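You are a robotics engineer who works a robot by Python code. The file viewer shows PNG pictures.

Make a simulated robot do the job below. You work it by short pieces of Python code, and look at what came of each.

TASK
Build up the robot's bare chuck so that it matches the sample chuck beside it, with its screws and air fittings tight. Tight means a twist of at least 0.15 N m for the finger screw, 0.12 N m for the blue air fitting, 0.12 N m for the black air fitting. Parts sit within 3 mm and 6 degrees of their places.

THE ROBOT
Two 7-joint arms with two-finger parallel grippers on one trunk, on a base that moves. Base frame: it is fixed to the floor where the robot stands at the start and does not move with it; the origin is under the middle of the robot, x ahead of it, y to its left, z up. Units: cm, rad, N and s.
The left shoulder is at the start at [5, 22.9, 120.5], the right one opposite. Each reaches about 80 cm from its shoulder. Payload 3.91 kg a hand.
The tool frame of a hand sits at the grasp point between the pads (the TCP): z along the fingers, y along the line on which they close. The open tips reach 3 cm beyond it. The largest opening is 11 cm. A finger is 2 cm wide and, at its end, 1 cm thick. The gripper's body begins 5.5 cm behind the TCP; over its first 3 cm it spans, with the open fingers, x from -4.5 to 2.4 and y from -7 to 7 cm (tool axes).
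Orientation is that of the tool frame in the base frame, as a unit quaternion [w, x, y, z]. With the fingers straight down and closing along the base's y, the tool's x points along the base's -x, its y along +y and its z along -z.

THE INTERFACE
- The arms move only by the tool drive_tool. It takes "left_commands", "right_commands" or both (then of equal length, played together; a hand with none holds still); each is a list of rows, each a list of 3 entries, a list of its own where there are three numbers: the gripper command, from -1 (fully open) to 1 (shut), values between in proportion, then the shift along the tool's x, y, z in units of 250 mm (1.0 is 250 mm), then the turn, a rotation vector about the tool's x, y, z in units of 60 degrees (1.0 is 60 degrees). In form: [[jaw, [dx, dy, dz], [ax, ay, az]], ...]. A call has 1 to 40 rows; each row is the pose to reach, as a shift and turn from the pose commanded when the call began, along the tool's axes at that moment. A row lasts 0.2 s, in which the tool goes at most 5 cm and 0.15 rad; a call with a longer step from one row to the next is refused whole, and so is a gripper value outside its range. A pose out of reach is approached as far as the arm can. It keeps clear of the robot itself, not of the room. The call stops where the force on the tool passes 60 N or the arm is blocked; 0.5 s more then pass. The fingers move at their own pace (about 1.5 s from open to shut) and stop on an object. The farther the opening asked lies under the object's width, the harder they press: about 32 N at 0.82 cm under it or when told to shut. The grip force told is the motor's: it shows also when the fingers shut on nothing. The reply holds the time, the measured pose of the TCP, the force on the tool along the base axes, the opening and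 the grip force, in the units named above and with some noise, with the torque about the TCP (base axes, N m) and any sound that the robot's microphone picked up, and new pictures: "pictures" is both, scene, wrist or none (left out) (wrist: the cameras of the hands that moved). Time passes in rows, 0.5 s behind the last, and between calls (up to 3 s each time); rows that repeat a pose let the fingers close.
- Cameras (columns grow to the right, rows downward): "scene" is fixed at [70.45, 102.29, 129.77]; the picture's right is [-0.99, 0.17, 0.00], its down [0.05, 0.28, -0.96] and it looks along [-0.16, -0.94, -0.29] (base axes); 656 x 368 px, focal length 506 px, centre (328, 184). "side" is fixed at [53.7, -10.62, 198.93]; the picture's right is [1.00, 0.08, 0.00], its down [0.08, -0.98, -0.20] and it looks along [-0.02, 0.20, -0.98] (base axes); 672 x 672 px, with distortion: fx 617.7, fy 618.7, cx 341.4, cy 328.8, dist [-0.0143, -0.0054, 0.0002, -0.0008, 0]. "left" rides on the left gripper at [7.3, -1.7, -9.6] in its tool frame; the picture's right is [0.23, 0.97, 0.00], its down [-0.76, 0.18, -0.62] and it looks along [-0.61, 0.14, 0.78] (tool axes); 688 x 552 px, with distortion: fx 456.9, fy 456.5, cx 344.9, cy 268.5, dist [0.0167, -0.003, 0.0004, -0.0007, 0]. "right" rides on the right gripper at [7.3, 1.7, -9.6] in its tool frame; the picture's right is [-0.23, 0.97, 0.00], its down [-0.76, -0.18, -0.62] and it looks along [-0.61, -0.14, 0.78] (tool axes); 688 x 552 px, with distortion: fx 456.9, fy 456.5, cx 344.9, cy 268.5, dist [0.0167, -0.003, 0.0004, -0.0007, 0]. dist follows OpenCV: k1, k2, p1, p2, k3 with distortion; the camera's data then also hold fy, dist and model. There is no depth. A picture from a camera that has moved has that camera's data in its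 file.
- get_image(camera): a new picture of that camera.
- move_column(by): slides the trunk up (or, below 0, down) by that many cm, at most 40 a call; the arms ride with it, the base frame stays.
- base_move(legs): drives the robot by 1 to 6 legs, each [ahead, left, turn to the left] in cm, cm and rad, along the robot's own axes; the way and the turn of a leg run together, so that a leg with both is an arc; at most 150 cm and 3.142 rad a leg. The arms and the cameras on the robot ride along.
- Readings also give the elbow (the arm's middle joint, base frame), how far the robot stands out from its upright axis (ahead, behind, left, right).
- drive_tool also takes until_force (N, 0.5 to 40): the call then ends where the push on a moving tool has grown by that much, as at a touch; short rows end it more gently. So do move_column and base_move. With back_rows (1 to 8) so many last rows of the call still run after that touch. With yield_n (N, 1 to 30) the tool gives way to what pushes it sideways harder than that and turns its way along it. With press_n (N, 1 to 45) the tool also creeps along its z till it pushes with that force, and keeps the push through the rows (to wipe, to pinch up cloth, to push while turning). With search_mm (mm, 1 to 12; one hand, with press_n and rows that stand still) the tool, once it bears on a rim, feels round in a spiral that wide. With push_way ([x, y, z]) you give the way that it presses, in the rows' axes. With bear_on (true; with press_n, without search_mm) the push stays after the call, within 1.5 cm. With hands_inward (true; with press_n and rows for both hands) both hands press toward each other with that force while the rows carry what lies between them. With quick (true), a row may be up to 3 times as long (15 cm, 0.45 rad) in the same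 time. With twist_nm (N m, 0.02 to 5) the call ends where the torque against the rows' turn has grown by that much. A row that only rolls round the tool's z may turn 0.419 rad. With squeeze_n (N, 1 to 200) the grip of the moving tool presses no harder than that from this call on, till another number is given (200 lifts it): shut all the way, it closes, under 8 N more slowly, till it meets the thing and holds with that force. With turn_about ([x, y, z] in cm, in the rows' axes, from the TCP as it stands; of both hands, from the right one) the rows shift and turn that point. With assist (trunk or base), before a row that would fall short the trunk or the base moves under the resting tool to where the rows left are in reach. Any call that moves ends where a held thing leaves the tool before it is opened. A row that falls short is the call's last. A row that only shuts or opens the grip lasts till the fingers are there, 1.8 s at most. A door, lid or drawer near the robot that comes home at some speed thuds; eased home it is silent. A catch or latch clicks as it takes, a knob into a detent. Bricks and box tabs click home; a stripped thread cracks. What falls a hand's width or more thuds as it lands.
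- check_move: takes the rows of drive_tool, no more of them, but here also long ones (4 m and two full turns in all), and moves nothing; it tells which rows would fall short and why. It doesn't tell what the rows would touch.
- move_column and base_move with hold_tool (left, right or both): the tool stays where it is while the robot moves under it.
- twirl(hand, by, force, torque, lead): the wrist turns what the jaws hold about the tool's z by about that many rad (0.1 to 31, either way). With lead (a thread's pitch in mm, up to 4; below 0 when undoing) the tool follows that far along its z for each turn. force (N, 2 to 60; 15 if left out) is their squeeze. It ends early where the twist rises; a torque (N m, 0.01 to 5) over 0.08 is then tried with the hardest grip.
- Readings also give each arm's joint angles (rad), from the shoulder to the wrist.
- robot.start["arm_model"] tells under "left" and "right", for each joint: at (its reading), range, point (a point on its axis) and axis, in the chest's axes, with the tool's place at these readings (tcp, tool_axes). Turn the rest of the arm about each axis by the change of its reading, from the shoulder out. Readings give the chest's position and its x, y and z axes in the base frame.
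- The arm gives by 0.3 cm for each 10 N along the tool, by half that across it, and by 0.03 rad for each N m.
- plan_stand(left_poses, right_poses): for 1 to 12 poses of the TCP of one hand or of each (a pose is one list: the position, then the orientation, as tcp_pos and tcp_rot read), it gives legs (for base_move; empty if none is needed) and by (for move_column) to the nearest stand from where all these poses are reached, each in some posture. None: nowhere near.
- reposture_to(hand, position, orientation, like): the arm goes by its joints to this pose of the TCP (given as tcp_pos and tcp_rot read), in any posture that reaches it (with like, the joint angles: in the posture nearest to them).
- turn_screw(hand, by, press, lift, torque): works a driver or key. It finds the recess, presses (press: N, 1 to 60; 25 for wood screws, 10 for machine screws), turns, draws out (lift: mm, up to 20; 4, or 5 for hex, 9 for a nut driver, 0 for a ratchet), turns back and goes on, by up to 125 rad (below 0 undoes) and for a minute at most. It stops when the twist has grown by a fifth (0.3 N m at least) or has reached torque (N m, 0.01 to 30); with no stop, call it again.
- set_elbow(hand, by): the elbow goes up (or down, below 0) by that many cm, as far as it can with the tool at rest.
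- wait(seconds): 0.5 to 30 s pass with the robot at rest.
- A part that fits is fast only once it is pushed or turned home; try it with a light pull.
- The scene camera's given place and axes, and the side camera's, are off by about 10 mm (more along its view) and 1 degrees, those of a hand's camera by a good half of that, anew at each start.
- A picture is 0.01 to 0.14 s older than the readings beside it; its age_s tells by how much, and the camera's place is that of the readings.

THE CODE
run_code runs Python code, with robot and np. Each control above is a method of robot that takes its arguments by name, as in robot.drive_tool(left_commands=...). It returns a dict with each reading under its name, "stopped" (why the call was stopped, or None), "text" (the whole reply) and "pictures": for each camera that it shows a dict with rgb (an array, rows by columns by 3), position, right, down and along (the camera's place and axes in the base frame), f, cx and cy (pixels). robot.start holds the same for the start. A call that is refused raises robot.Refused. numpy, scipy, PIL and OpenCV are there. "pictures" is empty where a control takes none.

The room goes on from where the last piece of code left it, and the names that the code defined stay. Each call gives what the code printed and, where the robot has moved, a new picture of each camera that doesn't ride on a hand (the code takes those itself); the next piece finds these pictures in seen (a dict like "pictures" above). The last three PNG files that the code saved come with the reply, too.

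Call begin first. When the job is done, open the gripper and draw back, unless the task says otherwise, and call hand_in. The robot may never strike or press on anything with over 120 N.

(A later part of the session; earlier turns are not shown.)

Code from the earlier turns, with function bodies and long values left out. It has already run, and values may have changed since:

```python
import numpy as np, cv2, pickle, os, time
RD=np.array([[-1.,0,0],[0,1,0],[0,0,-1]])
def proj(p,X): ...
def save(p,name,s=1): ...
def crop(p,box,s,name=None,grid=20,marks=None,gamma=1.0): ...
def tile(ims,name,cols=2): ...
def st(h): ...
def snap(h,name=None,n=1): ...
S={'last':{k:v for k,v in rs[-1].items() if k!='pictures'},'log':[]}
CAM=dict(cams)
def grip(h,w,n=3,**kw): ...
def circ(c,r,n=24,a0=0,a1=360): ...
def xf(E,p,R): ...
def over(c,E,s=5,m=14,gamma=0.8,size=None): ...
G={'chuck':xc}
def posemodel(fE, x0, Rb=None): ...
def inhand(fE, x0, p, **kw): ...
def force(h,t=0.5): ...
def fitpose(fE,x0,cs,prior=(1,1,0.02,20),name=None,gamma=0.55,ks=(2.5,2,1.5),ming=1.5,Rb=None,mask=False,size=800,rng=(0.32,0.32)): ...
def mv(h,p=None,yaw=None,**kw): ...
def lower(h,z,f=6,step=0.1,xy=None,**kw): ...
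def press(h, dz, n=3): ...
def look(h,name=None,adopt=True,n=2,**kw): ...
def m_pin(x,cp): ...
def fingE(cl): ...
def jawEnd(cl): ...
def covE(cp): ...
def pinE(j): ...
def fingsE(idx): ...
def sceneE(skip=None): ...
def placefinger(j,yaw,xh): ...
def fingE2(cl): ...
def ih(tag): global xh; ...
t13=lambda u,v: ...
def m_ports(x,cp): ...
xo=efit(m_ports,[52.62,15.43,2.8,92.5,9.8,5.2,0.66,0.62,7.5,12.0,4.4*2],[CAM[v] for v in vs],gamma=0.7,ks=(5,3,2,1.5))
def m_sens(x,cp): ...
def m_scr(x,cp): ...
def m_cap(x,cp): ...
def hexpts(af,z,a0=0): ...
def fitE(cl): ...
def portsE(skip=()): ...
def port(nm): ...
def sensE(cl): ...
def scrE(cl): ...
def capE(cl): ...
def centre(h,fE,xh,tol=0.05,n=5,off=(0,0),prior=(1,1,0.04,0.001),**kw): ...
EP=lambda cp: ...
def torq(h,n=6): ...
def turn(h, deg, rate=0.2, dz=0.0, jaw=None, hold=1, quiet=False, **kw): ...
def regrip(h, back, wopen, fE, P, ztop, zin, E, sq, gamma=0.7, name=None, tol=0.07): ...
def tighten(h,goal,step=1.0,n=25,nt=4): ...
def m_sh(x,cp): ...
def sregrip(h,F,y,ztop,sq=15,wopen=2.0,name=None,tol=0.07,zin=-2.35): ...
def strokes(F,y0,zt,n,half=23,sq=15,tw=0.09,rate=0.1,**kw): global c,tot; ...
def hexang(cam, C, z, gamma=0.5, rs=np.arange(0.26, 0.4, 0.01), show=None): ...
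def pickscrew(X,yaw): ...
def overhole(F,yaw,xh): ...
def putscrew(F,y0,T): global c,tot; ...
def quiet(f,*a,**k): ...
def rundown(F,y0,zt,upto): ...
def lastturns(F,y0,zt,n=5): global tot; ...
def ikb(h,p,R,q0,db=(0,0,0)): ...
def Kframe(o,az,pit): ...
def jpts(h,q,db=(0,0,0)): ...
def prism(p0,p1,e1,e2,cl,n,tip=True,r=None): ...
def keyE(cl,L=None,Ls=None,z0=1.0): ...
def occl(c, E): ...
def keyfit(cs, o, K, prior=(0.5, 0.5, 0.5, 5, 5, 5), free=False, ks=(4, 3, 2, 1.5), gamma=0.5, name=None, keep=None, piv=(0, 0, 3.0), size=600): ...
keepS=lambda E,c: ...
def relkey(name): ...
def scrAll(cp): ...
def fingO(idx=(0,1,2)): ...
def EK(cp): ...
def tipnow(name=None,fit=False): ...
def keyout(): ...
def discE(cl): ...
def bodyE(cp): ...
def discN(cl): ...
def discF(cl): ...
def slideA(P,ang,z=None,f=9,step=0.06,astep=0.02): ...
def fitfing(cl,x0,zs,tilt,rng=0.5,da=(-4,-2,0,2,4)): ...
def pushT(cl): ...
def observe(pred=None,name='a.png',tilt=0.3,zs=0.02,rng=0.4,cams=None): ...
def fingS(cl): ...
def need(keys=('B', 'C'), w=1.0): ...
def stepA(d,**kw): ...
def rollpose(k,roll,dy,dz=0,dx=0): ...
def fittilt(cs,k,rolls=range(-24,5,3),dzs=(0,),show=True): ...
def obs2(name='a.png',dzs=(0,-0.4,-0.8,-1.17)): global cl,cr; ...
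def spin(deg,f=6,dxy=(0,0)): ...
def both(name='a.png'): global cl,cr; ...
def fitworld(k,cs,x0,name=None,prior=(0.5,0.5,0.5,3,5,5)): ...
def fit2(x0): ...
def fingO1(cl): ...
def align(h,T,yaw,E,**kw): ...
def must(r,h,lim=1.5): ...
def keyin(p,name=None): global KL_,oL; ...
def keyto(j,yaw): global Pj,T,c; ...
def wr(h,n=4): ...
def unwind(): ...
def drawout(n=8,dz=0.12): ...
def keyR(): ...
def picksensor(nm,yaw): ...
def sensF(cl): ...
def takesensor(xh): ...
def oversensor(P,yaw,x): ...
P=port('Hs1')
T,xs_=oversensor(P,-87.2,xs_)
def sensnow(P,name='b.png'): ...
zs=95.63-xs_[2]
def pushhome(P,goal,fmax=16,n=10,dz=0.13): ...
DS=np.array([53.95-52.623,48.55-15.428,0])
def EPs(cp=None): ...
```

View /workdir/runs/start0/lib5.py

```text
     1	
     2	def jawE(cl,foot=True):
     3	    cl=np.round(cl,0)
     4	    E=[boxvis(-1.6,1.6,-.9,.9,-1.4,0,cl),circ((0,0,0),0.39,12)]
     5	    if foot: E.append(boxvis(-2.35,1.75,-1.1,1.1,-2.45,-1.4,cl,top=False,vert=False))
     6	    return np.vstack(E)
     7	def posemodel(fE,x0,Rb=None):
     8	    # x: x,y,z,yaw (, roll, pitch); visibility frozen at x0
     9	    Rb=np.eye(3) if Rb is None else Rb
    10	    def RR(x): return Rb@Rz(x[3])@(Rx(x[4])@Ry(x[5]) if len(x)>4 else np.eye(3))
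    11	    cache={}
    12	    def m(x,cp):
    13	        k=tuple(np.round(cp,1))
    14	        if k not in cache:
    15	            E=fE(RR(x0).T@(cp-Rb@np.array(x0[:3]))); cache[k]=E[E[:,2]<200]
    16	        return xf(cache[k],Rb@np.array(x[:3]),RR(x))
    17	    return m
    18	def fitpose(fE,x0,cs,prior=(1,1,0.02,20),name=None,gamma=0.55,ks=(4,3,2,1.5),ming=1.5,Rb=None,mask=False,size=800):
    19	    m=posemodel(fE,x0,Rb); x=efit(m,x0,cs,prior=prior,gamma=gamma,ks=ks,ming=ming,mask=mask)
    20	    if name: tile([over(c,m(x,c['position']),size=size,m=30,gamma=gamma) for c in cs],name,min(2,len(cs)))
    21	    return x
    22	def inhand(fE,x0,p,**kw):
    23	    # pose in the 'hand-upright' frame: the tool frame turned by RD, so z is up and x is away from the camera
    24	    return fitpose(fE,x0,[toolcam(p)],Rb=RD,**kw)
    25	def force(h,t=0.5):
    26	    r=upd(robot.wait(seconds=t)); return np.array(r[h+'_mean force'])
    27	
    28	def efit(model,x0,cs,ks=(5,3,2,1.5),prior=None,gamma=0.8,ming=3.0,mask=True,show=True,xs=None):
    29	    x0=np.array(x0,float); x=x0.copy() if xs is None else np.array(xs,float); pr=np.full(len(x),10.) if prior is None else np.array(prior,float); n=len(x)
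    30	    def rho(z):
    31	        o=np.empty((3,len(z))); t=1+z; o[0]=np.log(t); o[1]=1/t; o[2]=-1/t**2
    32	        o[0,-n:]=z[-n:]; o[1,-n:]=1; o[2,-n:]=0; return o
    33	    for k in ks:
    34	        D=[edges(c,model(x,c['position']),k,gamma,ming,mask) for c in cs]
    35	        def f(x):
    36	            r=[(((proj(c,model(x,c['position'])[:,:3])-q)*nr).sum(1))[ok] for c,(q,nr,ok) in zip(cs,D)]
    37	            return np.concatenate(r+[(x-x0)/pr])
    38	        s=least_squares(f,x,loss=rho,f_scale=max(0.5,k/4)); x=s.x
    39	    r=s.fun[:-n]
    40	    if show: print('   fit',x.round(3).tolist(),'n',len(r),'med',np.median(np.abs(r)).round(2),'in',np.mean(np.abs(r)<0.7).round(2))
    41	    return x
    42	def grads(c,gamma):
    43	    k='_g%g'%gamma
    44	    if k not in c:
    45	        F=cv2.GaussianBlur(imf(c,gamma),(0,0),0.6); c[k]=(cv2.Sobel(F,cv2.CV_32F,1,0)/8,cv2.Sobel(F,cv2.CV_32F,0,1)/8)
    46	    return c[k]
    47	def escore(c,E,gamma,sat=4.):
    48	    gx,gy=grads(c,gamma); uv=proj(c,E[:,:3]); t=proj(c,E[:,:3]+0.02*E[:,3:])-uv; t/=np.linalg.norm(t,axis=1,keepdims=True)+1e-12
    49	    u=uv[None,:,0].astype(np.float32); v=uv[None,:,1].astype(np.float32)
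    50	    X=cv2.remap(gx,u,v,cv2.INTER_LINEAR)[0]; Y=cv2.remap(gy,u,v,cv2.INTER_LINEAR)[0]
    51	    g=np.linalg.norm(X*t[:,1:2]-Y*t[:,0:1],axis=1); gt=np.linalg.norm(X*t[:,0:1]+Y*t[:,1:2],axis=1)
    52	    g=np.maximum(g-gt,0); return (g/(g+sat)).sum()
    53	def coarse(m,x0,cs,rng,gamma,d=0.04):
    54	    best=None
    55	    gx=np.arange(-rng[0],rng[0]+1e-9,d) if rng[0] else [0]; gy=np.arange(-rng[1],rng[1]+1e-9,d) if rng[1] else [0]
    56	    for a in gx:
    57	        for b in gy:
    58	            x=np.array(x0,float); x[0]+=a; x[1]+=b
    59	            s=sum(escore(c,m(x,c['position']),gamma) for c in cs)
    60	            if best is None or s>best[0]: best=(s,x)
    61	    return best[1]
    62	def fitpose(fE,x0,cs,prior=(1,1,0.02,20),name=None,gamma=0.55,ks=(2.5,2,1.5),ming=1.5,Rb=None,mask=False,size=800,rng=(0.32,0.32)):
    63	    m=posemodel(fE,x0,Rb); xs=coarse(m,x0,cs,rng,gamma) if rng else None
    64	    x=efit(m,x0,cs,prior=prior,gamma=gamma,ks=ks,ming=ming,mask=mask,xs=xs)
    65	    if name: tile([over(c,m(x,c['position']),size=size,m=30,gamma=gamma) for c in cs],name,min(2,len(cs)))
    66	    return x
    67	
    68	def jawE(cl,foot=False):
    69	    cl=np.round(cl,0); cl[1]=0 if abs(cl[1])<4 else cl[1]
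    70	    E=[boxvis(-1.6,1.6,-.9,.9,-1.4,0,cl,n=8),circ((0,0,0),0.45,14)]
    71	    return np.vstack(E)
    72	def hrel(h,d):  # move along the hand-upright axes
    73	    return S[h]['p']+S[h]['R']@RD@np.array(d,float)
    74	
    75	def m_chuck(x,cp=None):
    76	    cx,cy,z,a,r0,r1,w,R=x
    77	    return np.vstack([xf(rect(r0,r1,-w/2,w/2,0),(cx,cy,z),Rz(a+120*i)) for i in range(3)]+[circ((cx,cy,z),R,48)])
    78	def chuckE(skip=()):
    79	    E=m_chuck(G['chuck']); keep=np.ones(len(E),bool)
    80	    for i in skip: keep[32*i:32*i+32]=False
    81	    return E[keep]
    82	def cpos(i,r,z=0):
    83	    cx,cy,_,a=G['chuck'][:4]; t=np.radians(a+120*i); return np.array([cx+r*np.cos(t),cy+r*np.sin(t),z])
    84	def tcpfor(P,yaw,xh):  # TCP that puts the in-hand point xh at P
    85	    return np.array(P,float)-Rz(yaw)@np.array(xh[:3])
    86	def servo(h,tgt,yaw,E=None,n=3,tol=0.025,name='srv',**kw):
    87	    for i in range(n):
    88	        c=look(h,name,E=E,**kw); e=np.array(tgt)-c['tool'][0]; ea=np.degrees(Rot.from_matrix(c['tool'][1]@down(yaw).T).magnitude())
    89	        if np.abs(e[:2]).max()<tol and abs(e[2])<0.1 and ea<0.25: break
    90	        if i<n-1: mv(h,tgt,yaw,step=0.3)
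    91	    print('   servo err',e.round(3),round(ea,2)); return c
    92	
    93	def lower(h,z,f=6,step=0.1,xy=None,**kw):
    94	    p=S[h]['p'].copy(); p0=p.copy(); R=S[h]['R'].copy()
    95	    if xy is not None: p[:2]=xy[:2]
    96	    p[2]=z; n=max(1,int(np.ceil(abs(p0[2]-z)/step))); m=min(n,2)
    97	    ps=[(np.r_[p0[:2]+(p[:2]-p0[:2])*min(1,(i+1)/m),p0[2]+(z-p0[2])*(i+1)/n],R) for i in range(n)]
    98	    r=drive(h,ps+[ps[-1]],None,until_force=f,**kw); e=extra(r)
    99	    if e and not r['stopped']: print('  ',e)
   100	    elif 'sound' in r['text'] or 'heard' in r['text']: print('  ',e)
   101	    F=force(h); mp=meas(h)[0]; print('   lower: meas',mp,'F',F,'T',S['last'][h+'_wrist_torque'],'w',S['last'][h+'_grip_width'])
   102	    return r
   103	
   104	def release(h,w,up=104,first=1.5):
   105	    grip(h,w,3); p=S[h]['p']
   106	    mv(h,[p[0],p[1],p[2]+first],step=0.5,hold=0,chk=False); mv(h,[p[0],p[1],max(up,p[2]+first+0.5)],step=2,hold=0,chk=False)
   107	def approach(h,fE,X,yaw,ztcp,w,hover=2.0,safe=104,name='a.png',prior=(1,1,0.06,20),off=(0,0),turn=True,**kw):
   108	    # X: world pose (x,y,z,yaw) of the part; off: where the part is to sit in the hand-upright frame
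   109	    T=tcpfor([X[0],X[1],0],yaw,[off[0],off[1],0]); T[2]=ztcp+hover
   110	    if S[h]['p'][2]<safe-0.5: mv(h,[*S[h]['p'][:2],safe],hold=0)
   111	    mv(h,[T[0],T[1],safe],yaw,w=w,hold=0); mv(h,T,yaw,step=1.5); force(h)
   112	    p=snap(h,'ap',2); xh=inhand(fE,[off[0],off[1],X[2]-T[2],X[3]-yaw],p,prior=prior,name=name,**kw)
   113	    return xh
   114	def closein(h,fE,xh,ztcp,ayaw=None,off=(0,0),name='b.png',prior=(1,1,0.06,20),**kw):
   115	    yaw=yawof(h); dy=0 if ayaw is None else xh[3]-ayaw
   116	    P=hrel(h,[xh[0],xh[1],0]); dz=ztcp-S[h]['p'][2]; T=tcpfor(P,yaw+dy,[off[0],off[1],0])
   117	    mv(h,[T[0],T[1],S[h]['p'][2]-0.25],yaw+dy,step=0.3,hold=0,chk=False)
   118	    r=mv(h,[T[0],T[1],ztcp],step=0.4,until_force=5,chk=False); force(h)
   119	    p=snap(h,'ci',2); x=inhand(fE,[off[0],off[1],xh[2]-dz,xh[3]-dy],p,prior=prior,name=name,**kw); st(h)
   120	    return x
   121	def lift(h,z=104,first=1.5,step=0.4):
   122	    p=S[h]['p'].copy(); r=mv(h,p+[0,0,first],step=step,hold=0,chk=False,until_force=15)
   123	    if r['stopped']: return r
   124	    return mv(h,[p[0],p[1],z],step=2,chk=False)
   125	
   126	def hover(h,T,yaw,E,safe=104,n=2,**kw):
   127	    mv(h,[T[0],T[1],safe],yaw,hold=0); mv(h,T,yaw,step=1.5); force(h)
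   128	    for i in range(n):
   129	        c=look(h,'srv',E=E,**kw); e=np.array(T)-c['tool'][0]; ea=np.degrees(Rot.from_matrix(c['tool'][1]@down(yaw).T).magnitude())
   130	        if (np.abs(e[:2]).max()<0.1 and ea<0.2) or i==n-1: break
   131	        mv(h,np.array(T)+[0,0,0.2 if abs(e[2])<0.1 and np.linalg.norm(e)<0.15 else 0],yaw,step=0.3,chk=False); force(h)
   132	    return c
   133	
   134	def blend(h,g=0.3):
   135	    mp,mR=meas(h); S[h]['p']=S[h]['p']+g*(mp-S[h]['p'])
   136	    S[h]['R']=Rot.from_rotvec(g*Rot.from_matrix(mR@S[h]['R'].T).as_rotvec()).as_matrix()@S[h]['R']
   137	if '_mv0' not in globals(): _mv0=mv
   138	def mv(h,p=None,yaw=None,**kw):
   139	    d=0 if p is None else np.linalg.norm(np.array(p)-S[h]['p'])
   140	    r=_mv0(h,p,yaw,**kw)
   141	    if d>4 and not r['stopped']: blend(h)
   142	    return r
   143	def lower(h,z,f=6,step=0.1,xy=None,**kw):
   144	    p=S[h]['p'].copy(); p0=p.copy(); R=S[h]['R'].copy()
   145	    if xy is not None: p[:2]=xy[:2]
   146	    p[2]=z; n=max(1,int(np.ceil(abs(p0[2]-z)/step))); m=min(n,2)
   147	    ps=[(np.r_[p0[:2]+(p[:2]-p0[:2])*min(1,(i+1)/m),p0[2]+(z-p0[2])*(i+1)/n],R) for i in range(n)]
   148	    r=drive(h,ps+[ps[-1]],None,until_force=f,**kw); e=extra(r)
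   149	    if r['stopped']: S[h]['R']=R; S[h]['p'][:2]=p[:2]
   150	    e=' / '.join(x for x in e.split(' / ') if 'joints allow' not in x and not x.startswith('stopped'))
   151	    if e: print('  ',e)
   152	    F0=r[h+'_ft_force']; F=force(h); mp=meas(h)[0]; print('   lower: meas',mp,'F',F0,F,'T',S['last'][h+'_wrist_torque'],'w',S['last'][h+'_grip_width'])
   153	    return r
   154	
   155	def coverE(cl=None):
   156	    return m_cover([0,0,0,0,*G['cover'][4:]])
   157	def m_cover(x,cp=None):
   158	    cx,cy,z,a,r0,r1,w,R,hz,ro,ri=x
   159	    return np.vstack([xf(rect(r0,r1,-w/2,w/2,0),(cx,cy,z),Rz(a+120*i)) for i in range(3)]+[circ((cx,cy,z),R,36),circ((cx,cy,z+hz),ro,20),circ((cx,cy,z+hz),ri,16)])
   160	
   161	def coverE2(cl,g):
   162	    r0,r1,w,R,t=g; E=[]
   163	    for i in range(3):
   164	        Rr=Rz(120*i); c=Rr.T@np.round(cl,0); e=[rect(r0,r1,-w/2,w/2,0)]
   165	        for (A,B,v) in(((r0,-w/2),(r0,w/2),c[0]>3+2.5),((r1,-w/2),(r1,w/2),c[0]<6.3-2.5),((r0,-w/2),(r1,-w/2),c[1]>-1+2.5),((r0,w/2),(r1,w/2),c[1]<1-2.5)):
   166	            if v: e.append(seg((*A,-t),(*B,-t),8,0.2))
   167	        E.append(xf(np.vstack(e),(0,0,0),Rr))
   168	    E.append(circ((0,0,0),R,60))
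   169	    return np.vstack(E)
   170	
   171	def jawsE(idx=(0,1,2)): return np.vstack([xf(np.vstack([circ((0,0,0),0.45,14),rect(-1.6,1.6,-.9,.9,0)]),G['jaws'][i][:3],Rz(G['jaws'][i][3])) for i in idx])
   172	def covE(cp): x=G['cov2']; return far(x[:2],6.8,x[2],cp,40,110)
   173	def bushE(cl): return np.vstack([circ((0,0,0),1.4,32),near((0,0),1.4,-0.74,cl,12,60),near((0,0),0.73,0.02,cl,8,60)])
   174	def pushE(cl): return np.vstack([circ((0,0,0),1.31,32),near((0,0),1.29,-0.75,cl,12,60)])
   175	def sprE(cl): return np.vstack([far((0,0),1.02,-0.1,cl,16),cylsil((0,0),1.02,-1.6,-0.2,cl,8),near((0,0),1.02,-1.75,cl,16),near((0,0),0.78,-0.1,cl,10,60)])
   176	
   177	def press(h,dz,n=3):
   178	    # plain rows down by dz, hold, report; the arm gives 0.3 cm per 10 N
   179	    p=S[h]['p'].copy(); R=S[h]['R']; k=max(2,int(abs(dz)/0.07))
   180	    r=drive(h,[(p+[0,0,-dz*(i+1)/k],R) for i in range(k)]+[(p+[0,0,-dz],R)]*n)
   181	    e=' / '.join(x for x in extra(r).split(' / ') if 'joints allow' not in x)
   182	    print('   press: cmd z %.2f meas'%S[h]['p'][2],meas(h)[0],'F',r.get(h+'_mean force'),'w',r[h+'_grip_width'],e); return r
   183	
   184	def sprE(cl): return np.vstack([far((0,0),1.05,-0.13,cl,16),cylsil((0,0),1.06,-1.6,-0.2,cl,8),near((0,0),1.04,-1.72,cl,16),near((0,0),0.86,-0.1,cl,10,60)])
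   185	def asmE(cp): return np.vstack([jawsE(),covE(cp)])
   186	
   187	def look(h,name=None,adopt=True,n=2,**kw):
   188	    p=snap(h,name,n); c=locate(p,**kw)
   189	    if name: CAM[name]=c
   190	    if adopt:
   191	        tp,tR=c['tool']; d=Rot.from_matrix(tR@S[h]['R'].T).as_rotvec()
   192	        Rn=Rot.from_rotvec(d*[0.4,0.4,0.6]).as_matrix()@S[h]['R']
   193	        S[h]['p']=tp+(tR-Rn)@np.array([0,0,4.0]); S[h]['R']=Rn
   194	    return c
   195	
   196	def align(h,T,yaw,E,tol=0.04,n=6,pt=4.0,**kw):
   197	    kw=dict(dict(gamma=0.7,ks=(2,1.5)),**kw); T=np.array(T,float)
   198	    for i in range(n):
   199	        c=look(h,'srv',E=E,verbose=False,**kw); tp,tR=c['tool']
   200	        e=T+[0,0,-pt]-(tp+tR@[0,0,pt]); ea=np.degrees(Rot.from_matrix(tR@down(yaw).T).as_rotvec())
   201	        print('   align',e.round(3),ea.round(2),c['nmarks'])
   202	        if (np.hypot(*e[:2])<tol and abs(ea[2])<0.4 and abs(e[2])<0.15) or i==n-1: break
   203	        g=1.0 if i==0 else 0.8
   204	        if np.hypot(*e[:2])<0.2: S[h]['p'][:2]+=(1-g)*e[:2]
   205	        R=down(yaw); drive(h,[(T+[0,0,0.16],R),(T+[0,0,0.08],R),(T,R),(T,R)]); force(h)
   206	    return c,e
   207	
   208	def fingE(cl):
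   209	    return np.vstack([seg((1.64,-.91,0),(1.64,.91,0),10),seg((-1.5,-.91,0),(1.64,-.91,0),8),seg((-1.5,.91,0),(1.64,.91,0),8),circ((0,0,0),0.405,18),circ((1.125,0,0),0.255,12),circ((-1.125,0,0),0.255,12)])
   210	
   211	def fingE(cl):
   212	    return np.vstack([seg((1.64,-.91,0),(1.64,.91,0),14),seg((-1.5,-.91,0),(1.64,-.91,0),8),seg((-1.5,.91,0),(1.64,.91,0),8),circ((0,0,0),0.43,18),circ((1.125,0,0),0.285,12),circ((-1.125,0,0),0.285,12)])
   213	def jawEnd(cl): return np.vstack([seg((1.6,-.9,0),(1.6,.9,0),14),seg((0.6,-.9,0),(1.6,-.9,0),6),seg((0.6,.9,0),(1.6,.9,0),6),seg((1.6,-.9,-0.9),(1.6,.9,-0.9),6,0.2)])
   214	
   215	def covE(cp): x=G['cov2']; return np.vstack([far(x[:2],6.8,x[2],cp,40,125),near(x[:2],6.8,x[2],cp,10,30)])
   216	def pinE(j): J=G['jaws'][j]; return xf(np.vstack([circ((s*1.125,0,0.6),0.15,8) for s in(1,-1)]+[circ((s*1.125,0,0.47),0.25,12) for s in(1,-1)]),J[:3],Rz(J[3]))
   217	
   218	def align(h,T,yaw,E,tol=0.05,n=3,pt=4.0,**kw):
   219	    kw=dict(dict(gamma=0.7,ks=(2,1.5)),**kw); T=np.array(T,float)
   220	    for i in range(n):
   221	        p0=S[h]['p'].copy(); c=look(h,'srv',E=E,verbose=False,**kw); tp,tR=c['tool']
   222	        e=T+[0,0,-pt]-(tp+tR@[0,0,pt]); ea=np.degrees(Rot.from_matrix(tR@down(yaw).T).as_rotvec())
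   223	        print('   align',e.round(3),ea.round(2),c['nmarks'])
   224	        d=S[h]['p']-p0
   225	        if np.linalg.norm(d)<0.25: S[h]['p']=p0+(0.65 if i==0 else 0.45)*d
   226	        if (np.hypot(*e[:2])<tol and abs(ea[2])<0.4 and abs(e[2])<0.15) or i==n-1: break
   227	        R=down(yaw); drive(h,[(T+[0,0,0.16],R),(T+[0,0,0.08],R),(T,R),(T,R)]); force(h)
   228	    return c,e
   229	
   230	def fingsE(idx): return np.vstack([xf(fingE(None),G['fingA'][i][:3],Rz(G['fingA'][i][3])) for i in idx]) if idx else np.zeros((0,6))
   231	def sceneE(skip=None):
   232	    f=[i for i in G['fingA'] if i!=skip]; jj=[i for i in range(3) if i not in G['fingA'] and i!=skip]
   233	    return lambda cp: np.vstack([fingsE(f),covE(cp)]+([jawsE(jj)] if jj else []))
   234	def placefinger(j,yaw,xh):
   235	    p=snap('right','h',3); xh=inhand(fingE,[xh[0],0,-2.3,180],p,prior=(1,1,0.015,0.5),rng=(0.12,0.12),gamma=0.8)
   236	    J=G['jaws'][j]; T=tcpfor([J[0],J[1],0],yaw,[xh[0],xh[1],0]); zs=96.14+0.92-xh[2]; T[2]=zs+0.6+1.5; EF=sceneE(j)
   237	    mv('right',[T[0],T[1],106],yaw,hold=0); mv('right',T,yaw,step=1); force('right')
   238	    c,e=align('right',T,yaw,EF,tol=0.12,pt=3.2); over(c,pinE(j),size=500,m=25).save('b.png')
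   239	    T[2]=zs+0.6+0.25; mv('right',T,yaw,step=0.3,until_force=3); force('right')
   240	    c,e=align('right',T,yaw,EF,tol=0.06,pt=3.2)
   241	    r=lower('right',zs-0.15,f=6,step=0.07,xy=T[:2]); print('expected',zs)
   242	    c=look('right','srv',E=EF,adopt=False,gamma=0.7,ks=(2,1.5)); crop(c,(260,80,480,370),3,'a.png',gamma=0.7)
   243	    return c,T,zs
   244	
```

View /workdir/runs/start0/lib6.py

```text
     1	
     2	def hexpts(af,z,a0=0): r=af/2/np.cos(np.pi/6); return [(r*np.cos(np.radians(a0+30+60*i)),r*np.sin(np.radians(a0+30+60*i)),z) for i in range(7)]
     3	def fitE(cl): return np.vstack([circ((0,0,0),0.89,28),circ((0,0,0),0.39,14),near((0,0),0.89,-0.38,cl,10,60)])
     4	def portsE(skip=()):
     5	    cx,cy,a,z,d,s,rs,rf,y0,y1,w=G['ports']; cy=15.445; E=[]
     6	    for sg,r,nm in((-1,0.66,'Hs'),(1,0.6,'Hf')):
     7	        E+=[seg((-w/2,sg*y1,0),(w/2,sg*y1,0),20),seg((-w/2,sg*7.5,0),(-w/2,sg*y1,0),12),seg((w/2,sg*7.5,0),(w/2,sg*y1,0),12)]
     8	    return xf(np.vstack(E),(cx,cy,z),Rz(a))
     9	def port(nm):
    10	    cx,cy,a,z,d,s=G['ports'][:6]; cy=15.445
    11	    return np.array([cx,cy,z])+Rz(a)@np.array([{'1':-s/2,'2':s/2}[nm[2]],{'s':-d,'f':d}[nm[1]],0])
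    12	def sensE(cl): return np.vstack([cylsil((0,0),0.775,-2.1,-0.8,cl,5),near((0,0),0.775,-2.13,cl,12,60),far((0,0),0.39,-0.05,cl,10),near((0,0),0.775,-0.76,cl,10,60),far((0,0),0.74,-0.7,cl,10,75)])
    13	def scrE(cl): return np.vstack([circ((0,0,0),0.635,28),near((0,0),0.635,-0.74,cl,10,60)])
    14	def capE(cl): return np.vstack([circ((0,0,0),0.5,16),near((0,0),0.74,-0.3,cl,10,60),cylsil((0,0),0.74,-1.45,-0.35,cl,5),near((0,0),0.74,-1.56,cl,12,70)])
    15	
    16	def centre(h,fE,xh,tol=0.05,n=5,off=(0,0),prior=(1,1,0.04,0.001),**kw):
    17	    z=xh[2]
    18	    for i in range(n):
    19	        e=np.array([xh[0]-off[0],xh[1]-off[1],0])
    20	        if np.hypot(*e[:2])<tol: break
    21	        T=hrel(h,e*(0.8 if i==0 else 0.6)); R=S[h]['R']
    22	        drive(h,[(T+[0,0,0.16],R),(T+[0,0,0.08],R),(T,R),(T,R)]); force(h)
    23	        xh=inhand(fE,[off[0],off[1],z,xh[3]],snap(h,'ci',2),prior=prior,rng=(0.2,0.2),**kw)
    24	    return xh
    25	
    26	def torq(h,n=6):
    27	    a=[upd(robot.wait(seconds=0.5))[h+'_wrist_torque'] for i in range(n)]; return np.mean(a,0)
    28	def turn(h,deg,rate=0.2,dz=0.0,jaw=None,hold=1,quiet=False,**kw):
    29	    # deg>0: clockwise seen from above; dz>0: down
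    30	    n=max(1,int(np.ceil(abs(np.radians(deg))/rate))); assert n+hold<=40
    31	    j=S[h]['j'] if jaw is None else jaw; y0=yawof(h); q0=S['last'][h+'_joint angles'][6]
    32	    rows=[[float(j),[0,0,dz*(i+1)/n/25.],[0,0,deg*(i+1)/n/60.]] for i in range(n)]; rows+=[rows[-1]]*hold
    33	    r=upd(robot.drive_tool(**{h+'_commands':rows},**kw)); S[h]['j']=j
    34	    R0=S[h]['R']; mp,mR=meas(h); done=deg
    35	    if r['stopped']:
    36	        a=np.degrees(np.arctan2(-mR[0,1],mR[1,1])); est=y0-np.degrees(r[h+'_joint angles'][6]-q0)*(1 if h=='right' else -1)
    37	        done=y0-(a+360*round((est-a)/360))
    38	    S[h]['p']=S[h]['p']+R0@np.array([0,0,dz*done/deg if deg else dz]); S[h]['R']=R0@Rz(done); S[h]['yaw']=y0-done
    39	    if 'press_n' in kw: S[h]['p'][2]=mp[2]
    40	    e=' / '.join(x for x in extra(r).split(' / ') if 'joints allow' not in x)
    41	    if not quiet or r['stopped'] or e: print('   turn %.1f -> yaw %.1f'%(done,S[h]['yaw']),mp,'F',r[h+'_ft_force'],'T',r[h+'_wrist_torque'],'w',r[h+'_grip_width'],r[h+'_grip_force'],e)
    42	    return r,done
    43	
    44	def regrip(h,back,wopen,fE,P,ztop,zin,E,sq,gamma=0.7,name=None,tol=0.07):
    45	    # open, turn back, centre on the part by the camera, shut
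    46	    grip(h,wopen,2); y=yawof(h)+back
    47	    T=np.array([P[0],P[1],ztop-zin]); mv(h,T,y,astep=0.145,step=1,chk=False,hold=1); force(h)
    48	    c=look(h,'srv',E=E,gamma=0.7,ks=(2,1.5),verbose=False,adopt=False)
    49	    x=fitpose(fE,[P[0],P[1],ztop,0],[c],prior=(0.01,0.01,0.3,0.001),rng=None,gamma=gamma,ks=(3,2,1.5),name=name,size=500)
    50	    e=np.array(P[:2])-c['tool'][0][:2]; d=c['tool'][0]-S[h]['p']
    51	    S[h]['p']=S[h]['p']+0.5*d; dR=Rot.from_matrix(c['tool'][1]@S[h]['R'].T).as_rotvec(); S[h]['R']=Rot.from_rotvec(0.4*dR).as_matrix()@S[h]['R']
    52	    print('   regrip: top %.3f tool'%x[2],c['tool'][0].round(2),'err',e.round(2),'elbow z',S['last'][h+'_elbow'][2])
    53	    T[2]=x[2]-zin
    54	    if np.hypot(*e)>tol or abs(c['tool'][0][2]-T[2])>0.12:
    55	        R=down(y); drive(h,[(T+[0,0,0.16],R),(T+[0,0,0.08],R),(T,R),(T,R)])
    56	    grip(h,0,3,squeeze_n=sq)
    57	    return x[2]
    58	
    59	def tighten(h,goal,step=1.0,n=25,nt=4):
    60	    out=[]
    61	    for i in range(n):
    62	        r,d=turn(h,step,rate=0.02,quiet=True,hold=1); t=torq(h,nt)
    63	        L=S['last']; print('   yaw %.1f q7 %.3f Tz %.3f'%(S[h]['yaw'],L[h+'_joint angles'][6],t[2]),'F',L[h+'_mean force'],'w',L[h+'_grip_width'],L[h+'_grip_force']); out.append(t[2])
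    64	        if t[2]>=goal or r['stopped']: break
    65	    return out
    66	
```

```python
import inspect,dis
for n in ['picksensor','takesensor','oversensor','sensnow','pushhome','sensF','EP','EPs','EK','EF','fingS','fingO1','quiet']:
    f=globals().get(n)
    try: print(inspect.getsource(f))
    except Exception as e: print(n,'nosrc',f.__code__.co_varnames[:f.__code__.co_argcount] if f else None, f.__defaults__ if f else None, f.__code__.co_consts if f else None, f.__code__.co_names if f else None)
st('left'); st('right')
print(G.keys()); print({k:v for k,v in G.items() if k in('ports','DS','chuck','cov2','fingA')})
print(sorted(CAM.keys()))
a=snap('side'); b=snap('scene'); save(a,'a.png',1.5); save(b,'b.png',2)
```

```text
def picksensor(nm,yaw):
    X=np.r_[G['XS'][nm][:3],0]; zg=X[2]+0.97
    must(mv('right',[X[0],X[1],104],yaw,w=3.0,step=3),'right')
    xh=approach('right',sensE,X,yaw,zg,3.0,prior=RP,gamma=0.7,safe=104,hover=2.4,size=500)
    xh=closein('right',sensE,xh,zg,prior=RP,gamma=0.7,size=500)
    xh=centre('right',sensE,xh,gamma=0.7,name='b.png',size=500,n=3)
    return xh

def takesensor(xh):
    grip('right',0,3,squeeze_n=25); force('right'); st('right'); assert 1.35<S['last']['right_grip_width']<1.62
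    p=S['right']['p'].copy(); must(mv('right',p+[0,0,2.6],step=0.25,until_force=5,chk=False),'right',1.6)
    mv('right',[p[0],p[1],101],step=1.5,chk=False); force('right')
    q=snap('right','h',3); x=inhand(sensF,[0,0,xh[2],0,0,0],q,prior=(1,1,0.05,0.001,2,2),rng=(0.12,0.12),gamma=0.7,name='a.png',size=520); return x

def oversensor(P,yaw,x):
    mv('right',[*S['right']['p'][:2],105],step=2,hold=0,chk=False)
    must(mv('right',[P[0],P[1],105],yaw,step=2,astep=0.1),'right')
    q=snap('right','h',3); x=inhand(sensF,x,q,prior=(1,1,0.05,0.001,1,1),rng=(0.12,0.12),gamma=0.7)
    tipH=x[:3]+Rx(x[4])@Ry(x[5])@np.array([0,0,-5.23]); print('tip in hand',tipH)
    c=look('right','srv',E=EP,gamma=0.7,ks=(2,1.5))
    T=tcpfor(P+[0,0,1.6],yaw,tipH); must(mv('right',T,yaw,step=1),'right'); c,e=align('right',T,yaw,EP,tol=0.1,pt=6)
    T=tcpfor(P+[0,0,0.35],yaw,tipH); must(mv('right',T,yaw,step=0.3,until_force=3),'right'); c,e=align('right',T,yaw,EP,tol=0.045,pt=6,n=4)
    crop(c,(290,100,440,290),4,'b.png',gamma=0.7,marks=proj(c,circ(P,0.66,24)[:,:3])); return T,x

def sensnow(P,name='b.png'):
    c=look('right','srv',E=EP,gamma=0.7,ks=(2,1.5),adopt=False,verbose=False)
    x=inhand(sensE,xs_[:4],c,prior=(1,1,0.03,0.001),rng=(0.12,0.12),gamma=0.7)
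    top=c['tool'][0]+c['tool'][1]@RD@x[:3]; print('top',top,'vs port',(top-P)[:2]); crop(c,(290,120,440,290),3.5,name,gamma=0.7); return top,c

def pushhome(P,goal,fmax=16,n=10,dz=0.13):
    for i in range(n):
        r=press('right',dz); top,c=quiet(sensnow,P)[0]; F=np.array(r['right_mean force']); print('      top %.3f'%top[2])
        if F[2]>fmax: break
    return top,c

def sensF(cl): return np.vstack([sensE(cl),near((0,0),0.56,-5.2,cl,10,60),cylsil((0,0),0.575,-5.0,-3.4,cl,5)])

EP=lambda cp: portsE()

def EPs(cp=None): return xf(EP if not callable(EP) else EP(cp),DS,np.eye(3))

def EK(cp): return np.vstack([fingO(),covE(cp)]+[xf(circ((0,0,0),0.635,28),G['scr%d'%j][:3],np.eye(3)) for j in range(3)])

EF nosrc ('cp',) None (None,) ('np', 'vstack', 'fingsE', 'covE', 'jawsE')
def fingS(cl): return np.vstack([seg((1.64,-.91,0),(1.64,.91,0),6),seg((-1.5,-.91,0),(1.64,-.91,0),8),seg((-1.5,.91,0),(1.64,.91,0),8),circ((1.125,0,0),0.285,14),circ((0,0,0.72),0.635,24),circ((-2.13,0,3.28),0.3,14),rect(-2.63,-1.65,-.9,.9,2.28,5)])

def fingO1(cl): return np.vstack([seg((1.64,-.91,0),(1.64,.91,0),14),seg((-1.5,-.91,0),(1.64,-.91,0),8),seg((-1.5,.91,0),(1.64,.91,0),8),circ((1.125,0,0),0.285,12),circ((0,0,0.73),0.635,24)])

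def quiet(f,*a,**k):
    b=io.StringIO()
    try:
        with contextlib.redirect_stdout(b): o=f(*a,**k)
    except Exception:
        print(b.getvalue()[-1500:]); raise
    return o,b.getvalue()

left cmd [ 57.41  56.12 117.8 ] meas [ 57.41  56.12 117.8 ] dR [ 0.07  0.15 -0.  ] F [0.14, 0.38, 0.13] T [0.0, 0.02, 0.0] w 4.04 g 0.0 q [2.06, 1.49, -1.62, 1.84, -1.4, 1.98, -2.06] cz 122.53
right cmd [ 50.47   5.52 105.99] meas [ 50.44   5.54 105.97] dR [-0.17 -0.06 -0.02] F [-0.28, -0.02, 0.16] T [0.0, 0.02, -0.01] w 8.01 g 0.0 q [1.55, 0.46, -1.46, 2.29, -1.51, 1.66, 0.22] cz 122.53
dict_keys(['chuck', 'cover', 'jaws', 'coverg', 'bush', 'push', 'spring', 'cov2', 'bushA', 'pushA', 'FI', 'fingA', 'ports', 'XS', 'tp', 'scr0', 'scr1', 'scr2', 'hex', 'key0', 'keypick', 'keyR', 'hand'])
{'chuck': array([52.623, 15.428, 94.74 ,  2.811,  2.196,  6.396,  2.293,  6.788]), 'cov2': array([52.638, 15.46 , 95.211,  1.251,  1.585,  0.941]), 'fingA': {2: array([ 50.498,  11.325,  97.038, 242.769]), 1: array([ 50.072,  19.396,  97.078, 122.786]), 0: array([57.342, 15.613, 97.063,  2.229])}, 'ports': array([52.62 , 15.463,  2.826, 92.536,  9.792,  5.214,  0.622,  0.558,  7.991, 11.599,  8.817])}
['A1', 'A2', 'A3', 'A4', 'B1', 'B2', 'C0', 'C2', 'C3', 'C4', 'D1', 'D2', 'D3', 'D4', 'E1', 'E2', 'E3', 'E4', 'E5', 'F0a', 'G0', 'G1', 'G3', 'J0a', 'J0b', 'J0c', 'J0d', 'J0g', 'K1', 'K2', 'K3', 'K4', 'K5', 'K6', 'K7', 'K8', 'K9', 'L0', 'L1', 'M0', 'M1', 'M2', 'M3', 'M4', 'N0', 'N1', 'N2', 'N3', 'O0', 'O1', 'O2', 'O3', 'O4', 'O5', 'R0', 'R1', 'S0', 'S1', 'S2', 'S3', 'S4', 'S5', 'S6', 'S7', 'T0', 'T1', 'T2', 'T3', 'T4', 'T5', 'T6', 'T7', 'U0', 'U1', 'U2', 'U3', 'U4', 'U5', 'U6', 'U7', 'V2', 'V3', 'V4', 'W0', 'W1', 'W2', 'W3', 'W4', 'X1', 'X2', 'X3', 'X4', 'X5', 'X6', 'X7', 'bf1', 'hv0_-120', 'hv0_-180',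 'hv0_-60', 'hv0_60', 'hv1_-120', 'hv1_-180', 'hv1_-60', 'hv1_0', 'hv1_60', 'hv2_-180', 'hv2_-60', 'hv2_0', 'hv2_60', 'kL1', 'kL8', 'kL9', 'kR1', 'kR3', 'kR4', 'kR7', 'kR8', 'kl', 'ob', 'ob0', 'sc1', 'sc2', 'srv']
at 2961 s; pictures: a.png, b.png
```

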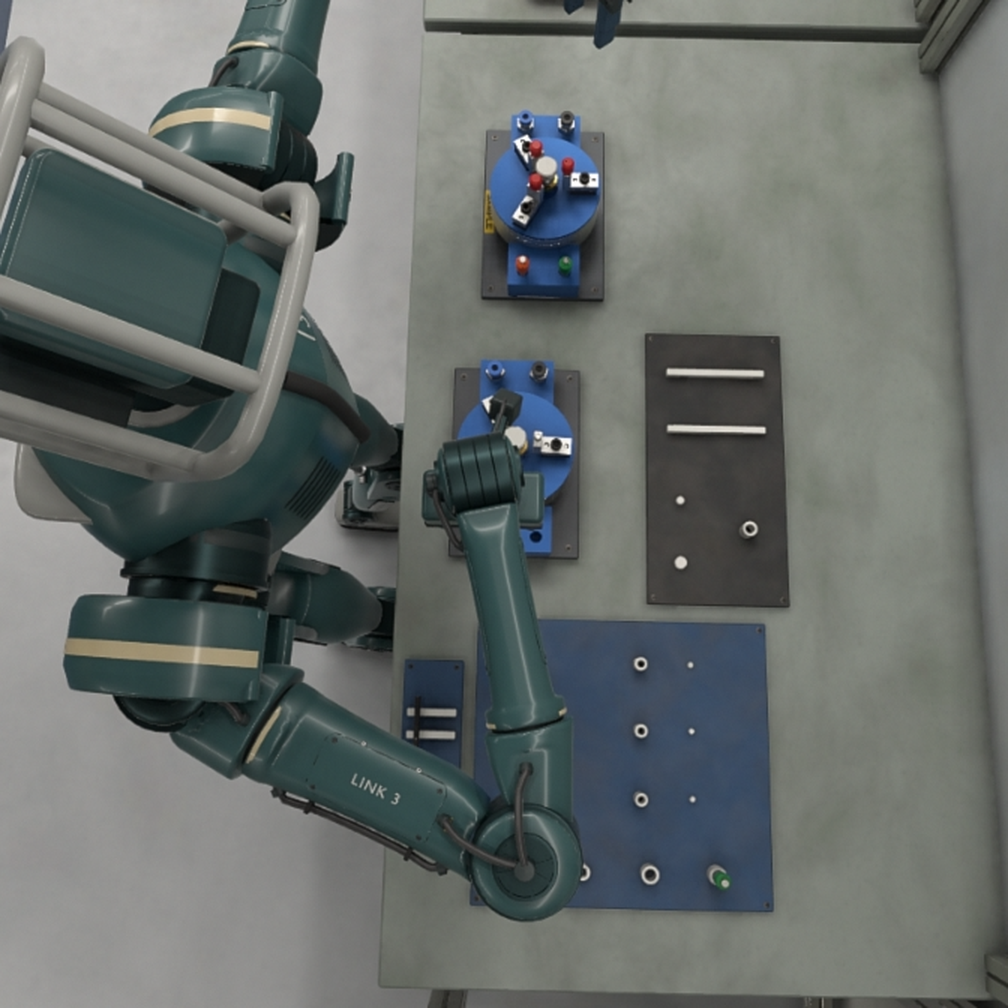

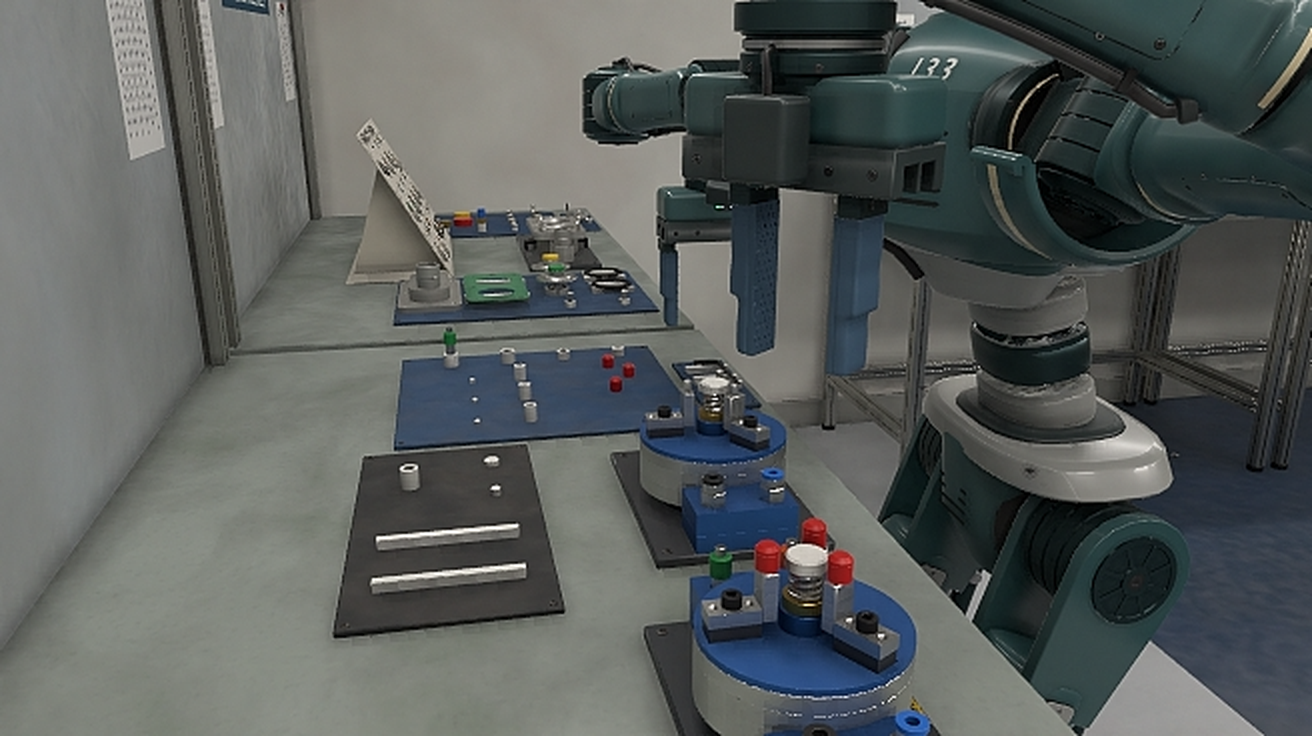

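```python
must(mv('right',[66,-24,108],-87.2,w=3.0,step=3),'right'); st('right')
DSv=np.array(DS)
VW=[((52,0,103),90),((55,4,106),180),((49.5,3,105),20)]
must(mv('left',np.array([52,0,112])+DSv,90,w=10,step=3),'left')
for i,(p,y) in enumerate(VW):
    must(mv('left',np.array([p[0],p[1],108])+DSv,y,step=3),'left')
    must(mv('left',np.array(p)+DSv,y,step=1.5),'left')
    c=look('left','ss%d'%i,E=EPs,gamma=0.7,ks=(3,2,1.5),adopt=False,n=3)
    mv('left',np.array([p[0],p[1],108])+DSv,y,step=2,hold=0)
tile([crop(CAM['ss%d'%i],(0,0,688,420),1,gamma=0.7) for i in range(3)],'a.png',2)
```

```text
right cmd [ 66.   -24.02 107.96] meas [ 65.99 -24.03 107.85] dR [-0.08 -0.08 -0.03] F [0.26, 0.19, -0.25] T [0.03, -0.04, -0.02] w 2.97 g 0.1 q [1.5, 1.19, -1.35, 1.83, -1.56, 1.73, -0.99] cz 122.53
   loc ['Snr'] [0.3] edges 44 med 0.08 tool [ 53.343  33.253 102.918] -cmd [ 0.003  0.113 -0.058] dR [0.12 0.07 0.01]
   loc ['Pfl', 'Pnl', 'Snr'] [1.2, 0.9, 2.0] edges 41 med 0.16 tool [ 56.228  37.281 105.986] -cmd [-0.099  0.159 -0.014] dR [-0.11 -0.08  0.01]
   loc ['Pfl', 'Snr'] [1.0, 1.5] edges 61 med 0.09 tool [ 50.885  36.233 105.053] -cmd [0.058 0.111 0.053] dR [ 0.06 -0.16 -0.03]
at 2988 s; pictures: scene, side, a.png
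```

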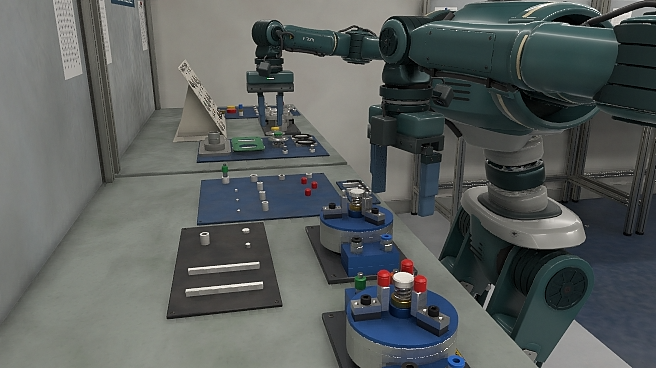

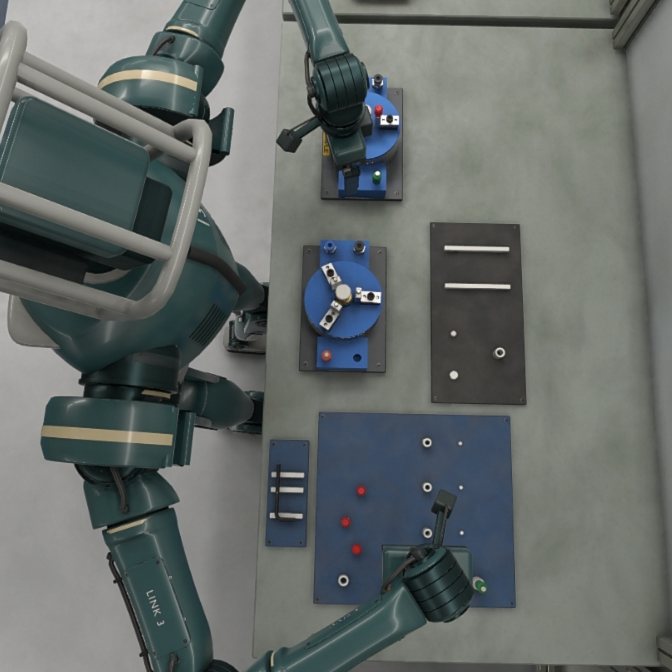

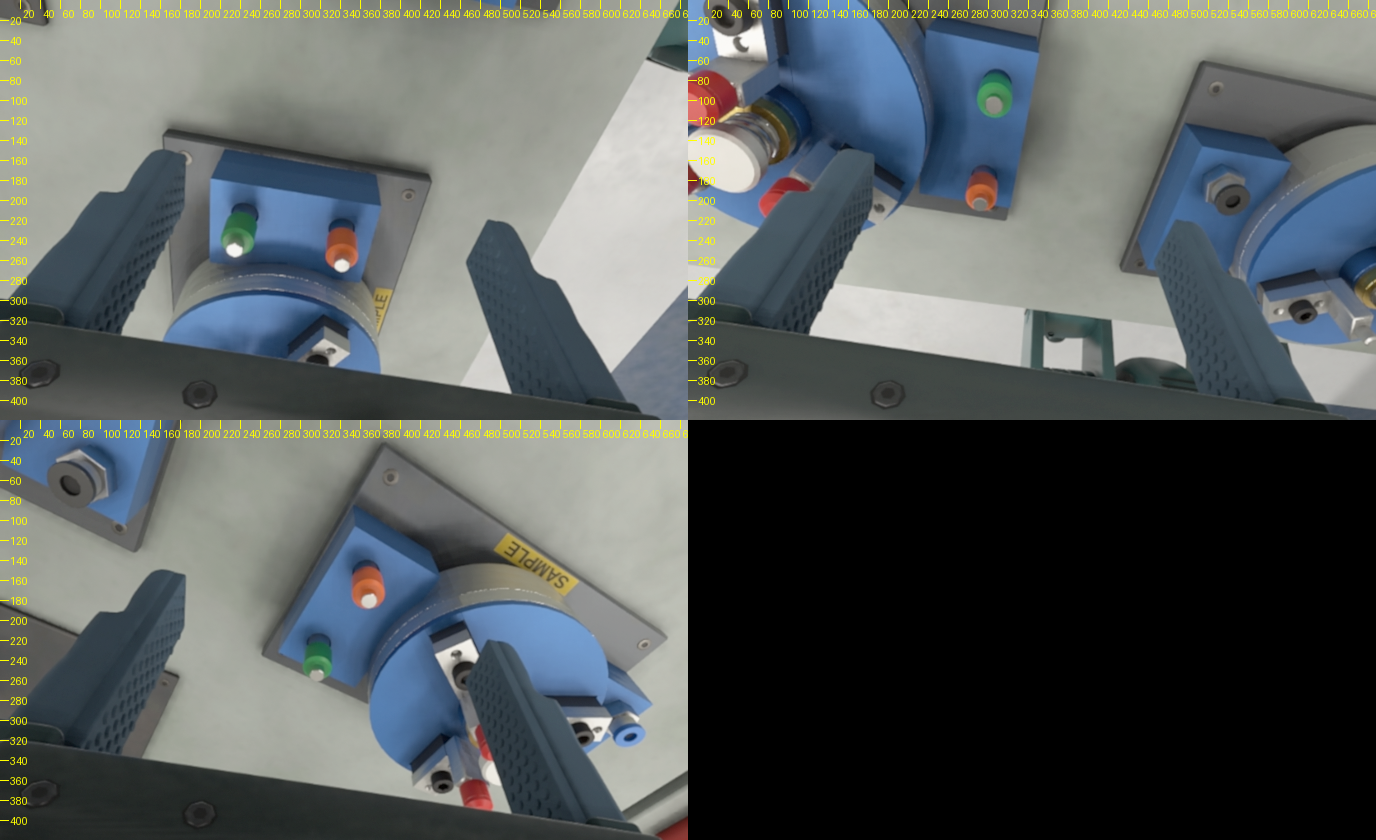

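```python
must(mv('left',np.array([52,20,112]),90,step=3),'left')
for i,(p,y) in enumerate(VW):
    must(mv('left',np.array([p[0],p[1]+0.13,108]),y,step=3),'left')
    must(mv('left',np.array(p)+[0,0.13,0],y,step=1.5),'left')
    c=look('left','so%d'%i,E=EP,gamma=0.7,ks=(3,2,1.5),adopt=False,n=3)
    mv('left',np.array([p[0],p[1],108]),y,step=2,hold=0)
P1=port('Hs1'); P2=port('Hs2')
kw=dict(prior=(0.3,0.3,0.4,0.001),gamma=0.7,ks=(4,3,2,1.5),rng=None,mask=True,size=300)
xo=fitpose(sensE,[P1[0],P1[1],95.8,0],[CAM['so%d'%i] for i in range(3)],**kw)
xs1=fitpose(sensE,[P1[0]+DS[0],P1[1]+DS[1],95.8,0],[CAM['ss%d'%i] for i in range(3)],**kw)
xs2=fitpose(sensE,[P2[0]+DS[0],P2[1]+DS[1],95.8,0],[CAM['ss%d'%i] for i in range(3)],**kw)
print(xo[:3]-P1, xs1[:3]-P1-DSv, xs2[:3]-P2-DSv)
ims=[]
for pre,P in(('so',P1),('ss',P1+DSv)):
    for i in range(3):
        c=CAM[pre+str(i)]; u=proj(c,P+[0,0,1.5])[0]; ims.append(crop(c,(u[0]-45,u[1]-45,u[0]+45,u[1]+45),5,gamma=0.7,marks=proj(c,np.vstack([circ(P,0.66,24)[:,:3],P+[0,0,3.1]]))))
tile(ims,'a.png',3)
```

```text
loc ['Hs2', 'Pnr', 'Tnl'] [0.3, 0.2, 1.7] edges 42 med 0.19 tool [ 52.103   0.198 102.976] -cmd [0.1   0.044 0.003] dR [-0.02  0.05 -0.09]
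   loc ['Hs2', 'Tnl'] [0.9, 0.8] edges 40 med 0.13 tool [ 54.994   4.139 106.045] -cmd [-0.006  0.009  0.045] dR [ 0.07 -0.14  0.09]
   loc ['Cnr', 'Hs2', 'Pnl', 'Pnr', 'Tnl'] [0.5, 0.2, 0.3, 0.4, 1.1] edges 63 med 0.24 tool [ 49.641   3.257 105.069] -cmd [0.141 0.127 0.069] dR [-0.14 -0.1   0.15]
   fit [50.457, 5.492, 95.678, 0.0] n 149 med 0.7 in 0.5
   fit [51.829, 38.664, 95.706, -0.0] n 152 med 0.53 in 0.61
   fit [57.031, 38.923, 95.719, -0.0] n 150 med 0.33 in 0.73
[-0.042 -0.045  3.142] [0.003 0.006 3.171] [-0.002  0.007  3.183]
at 3014 s; pictures: scene, side, a.png
```

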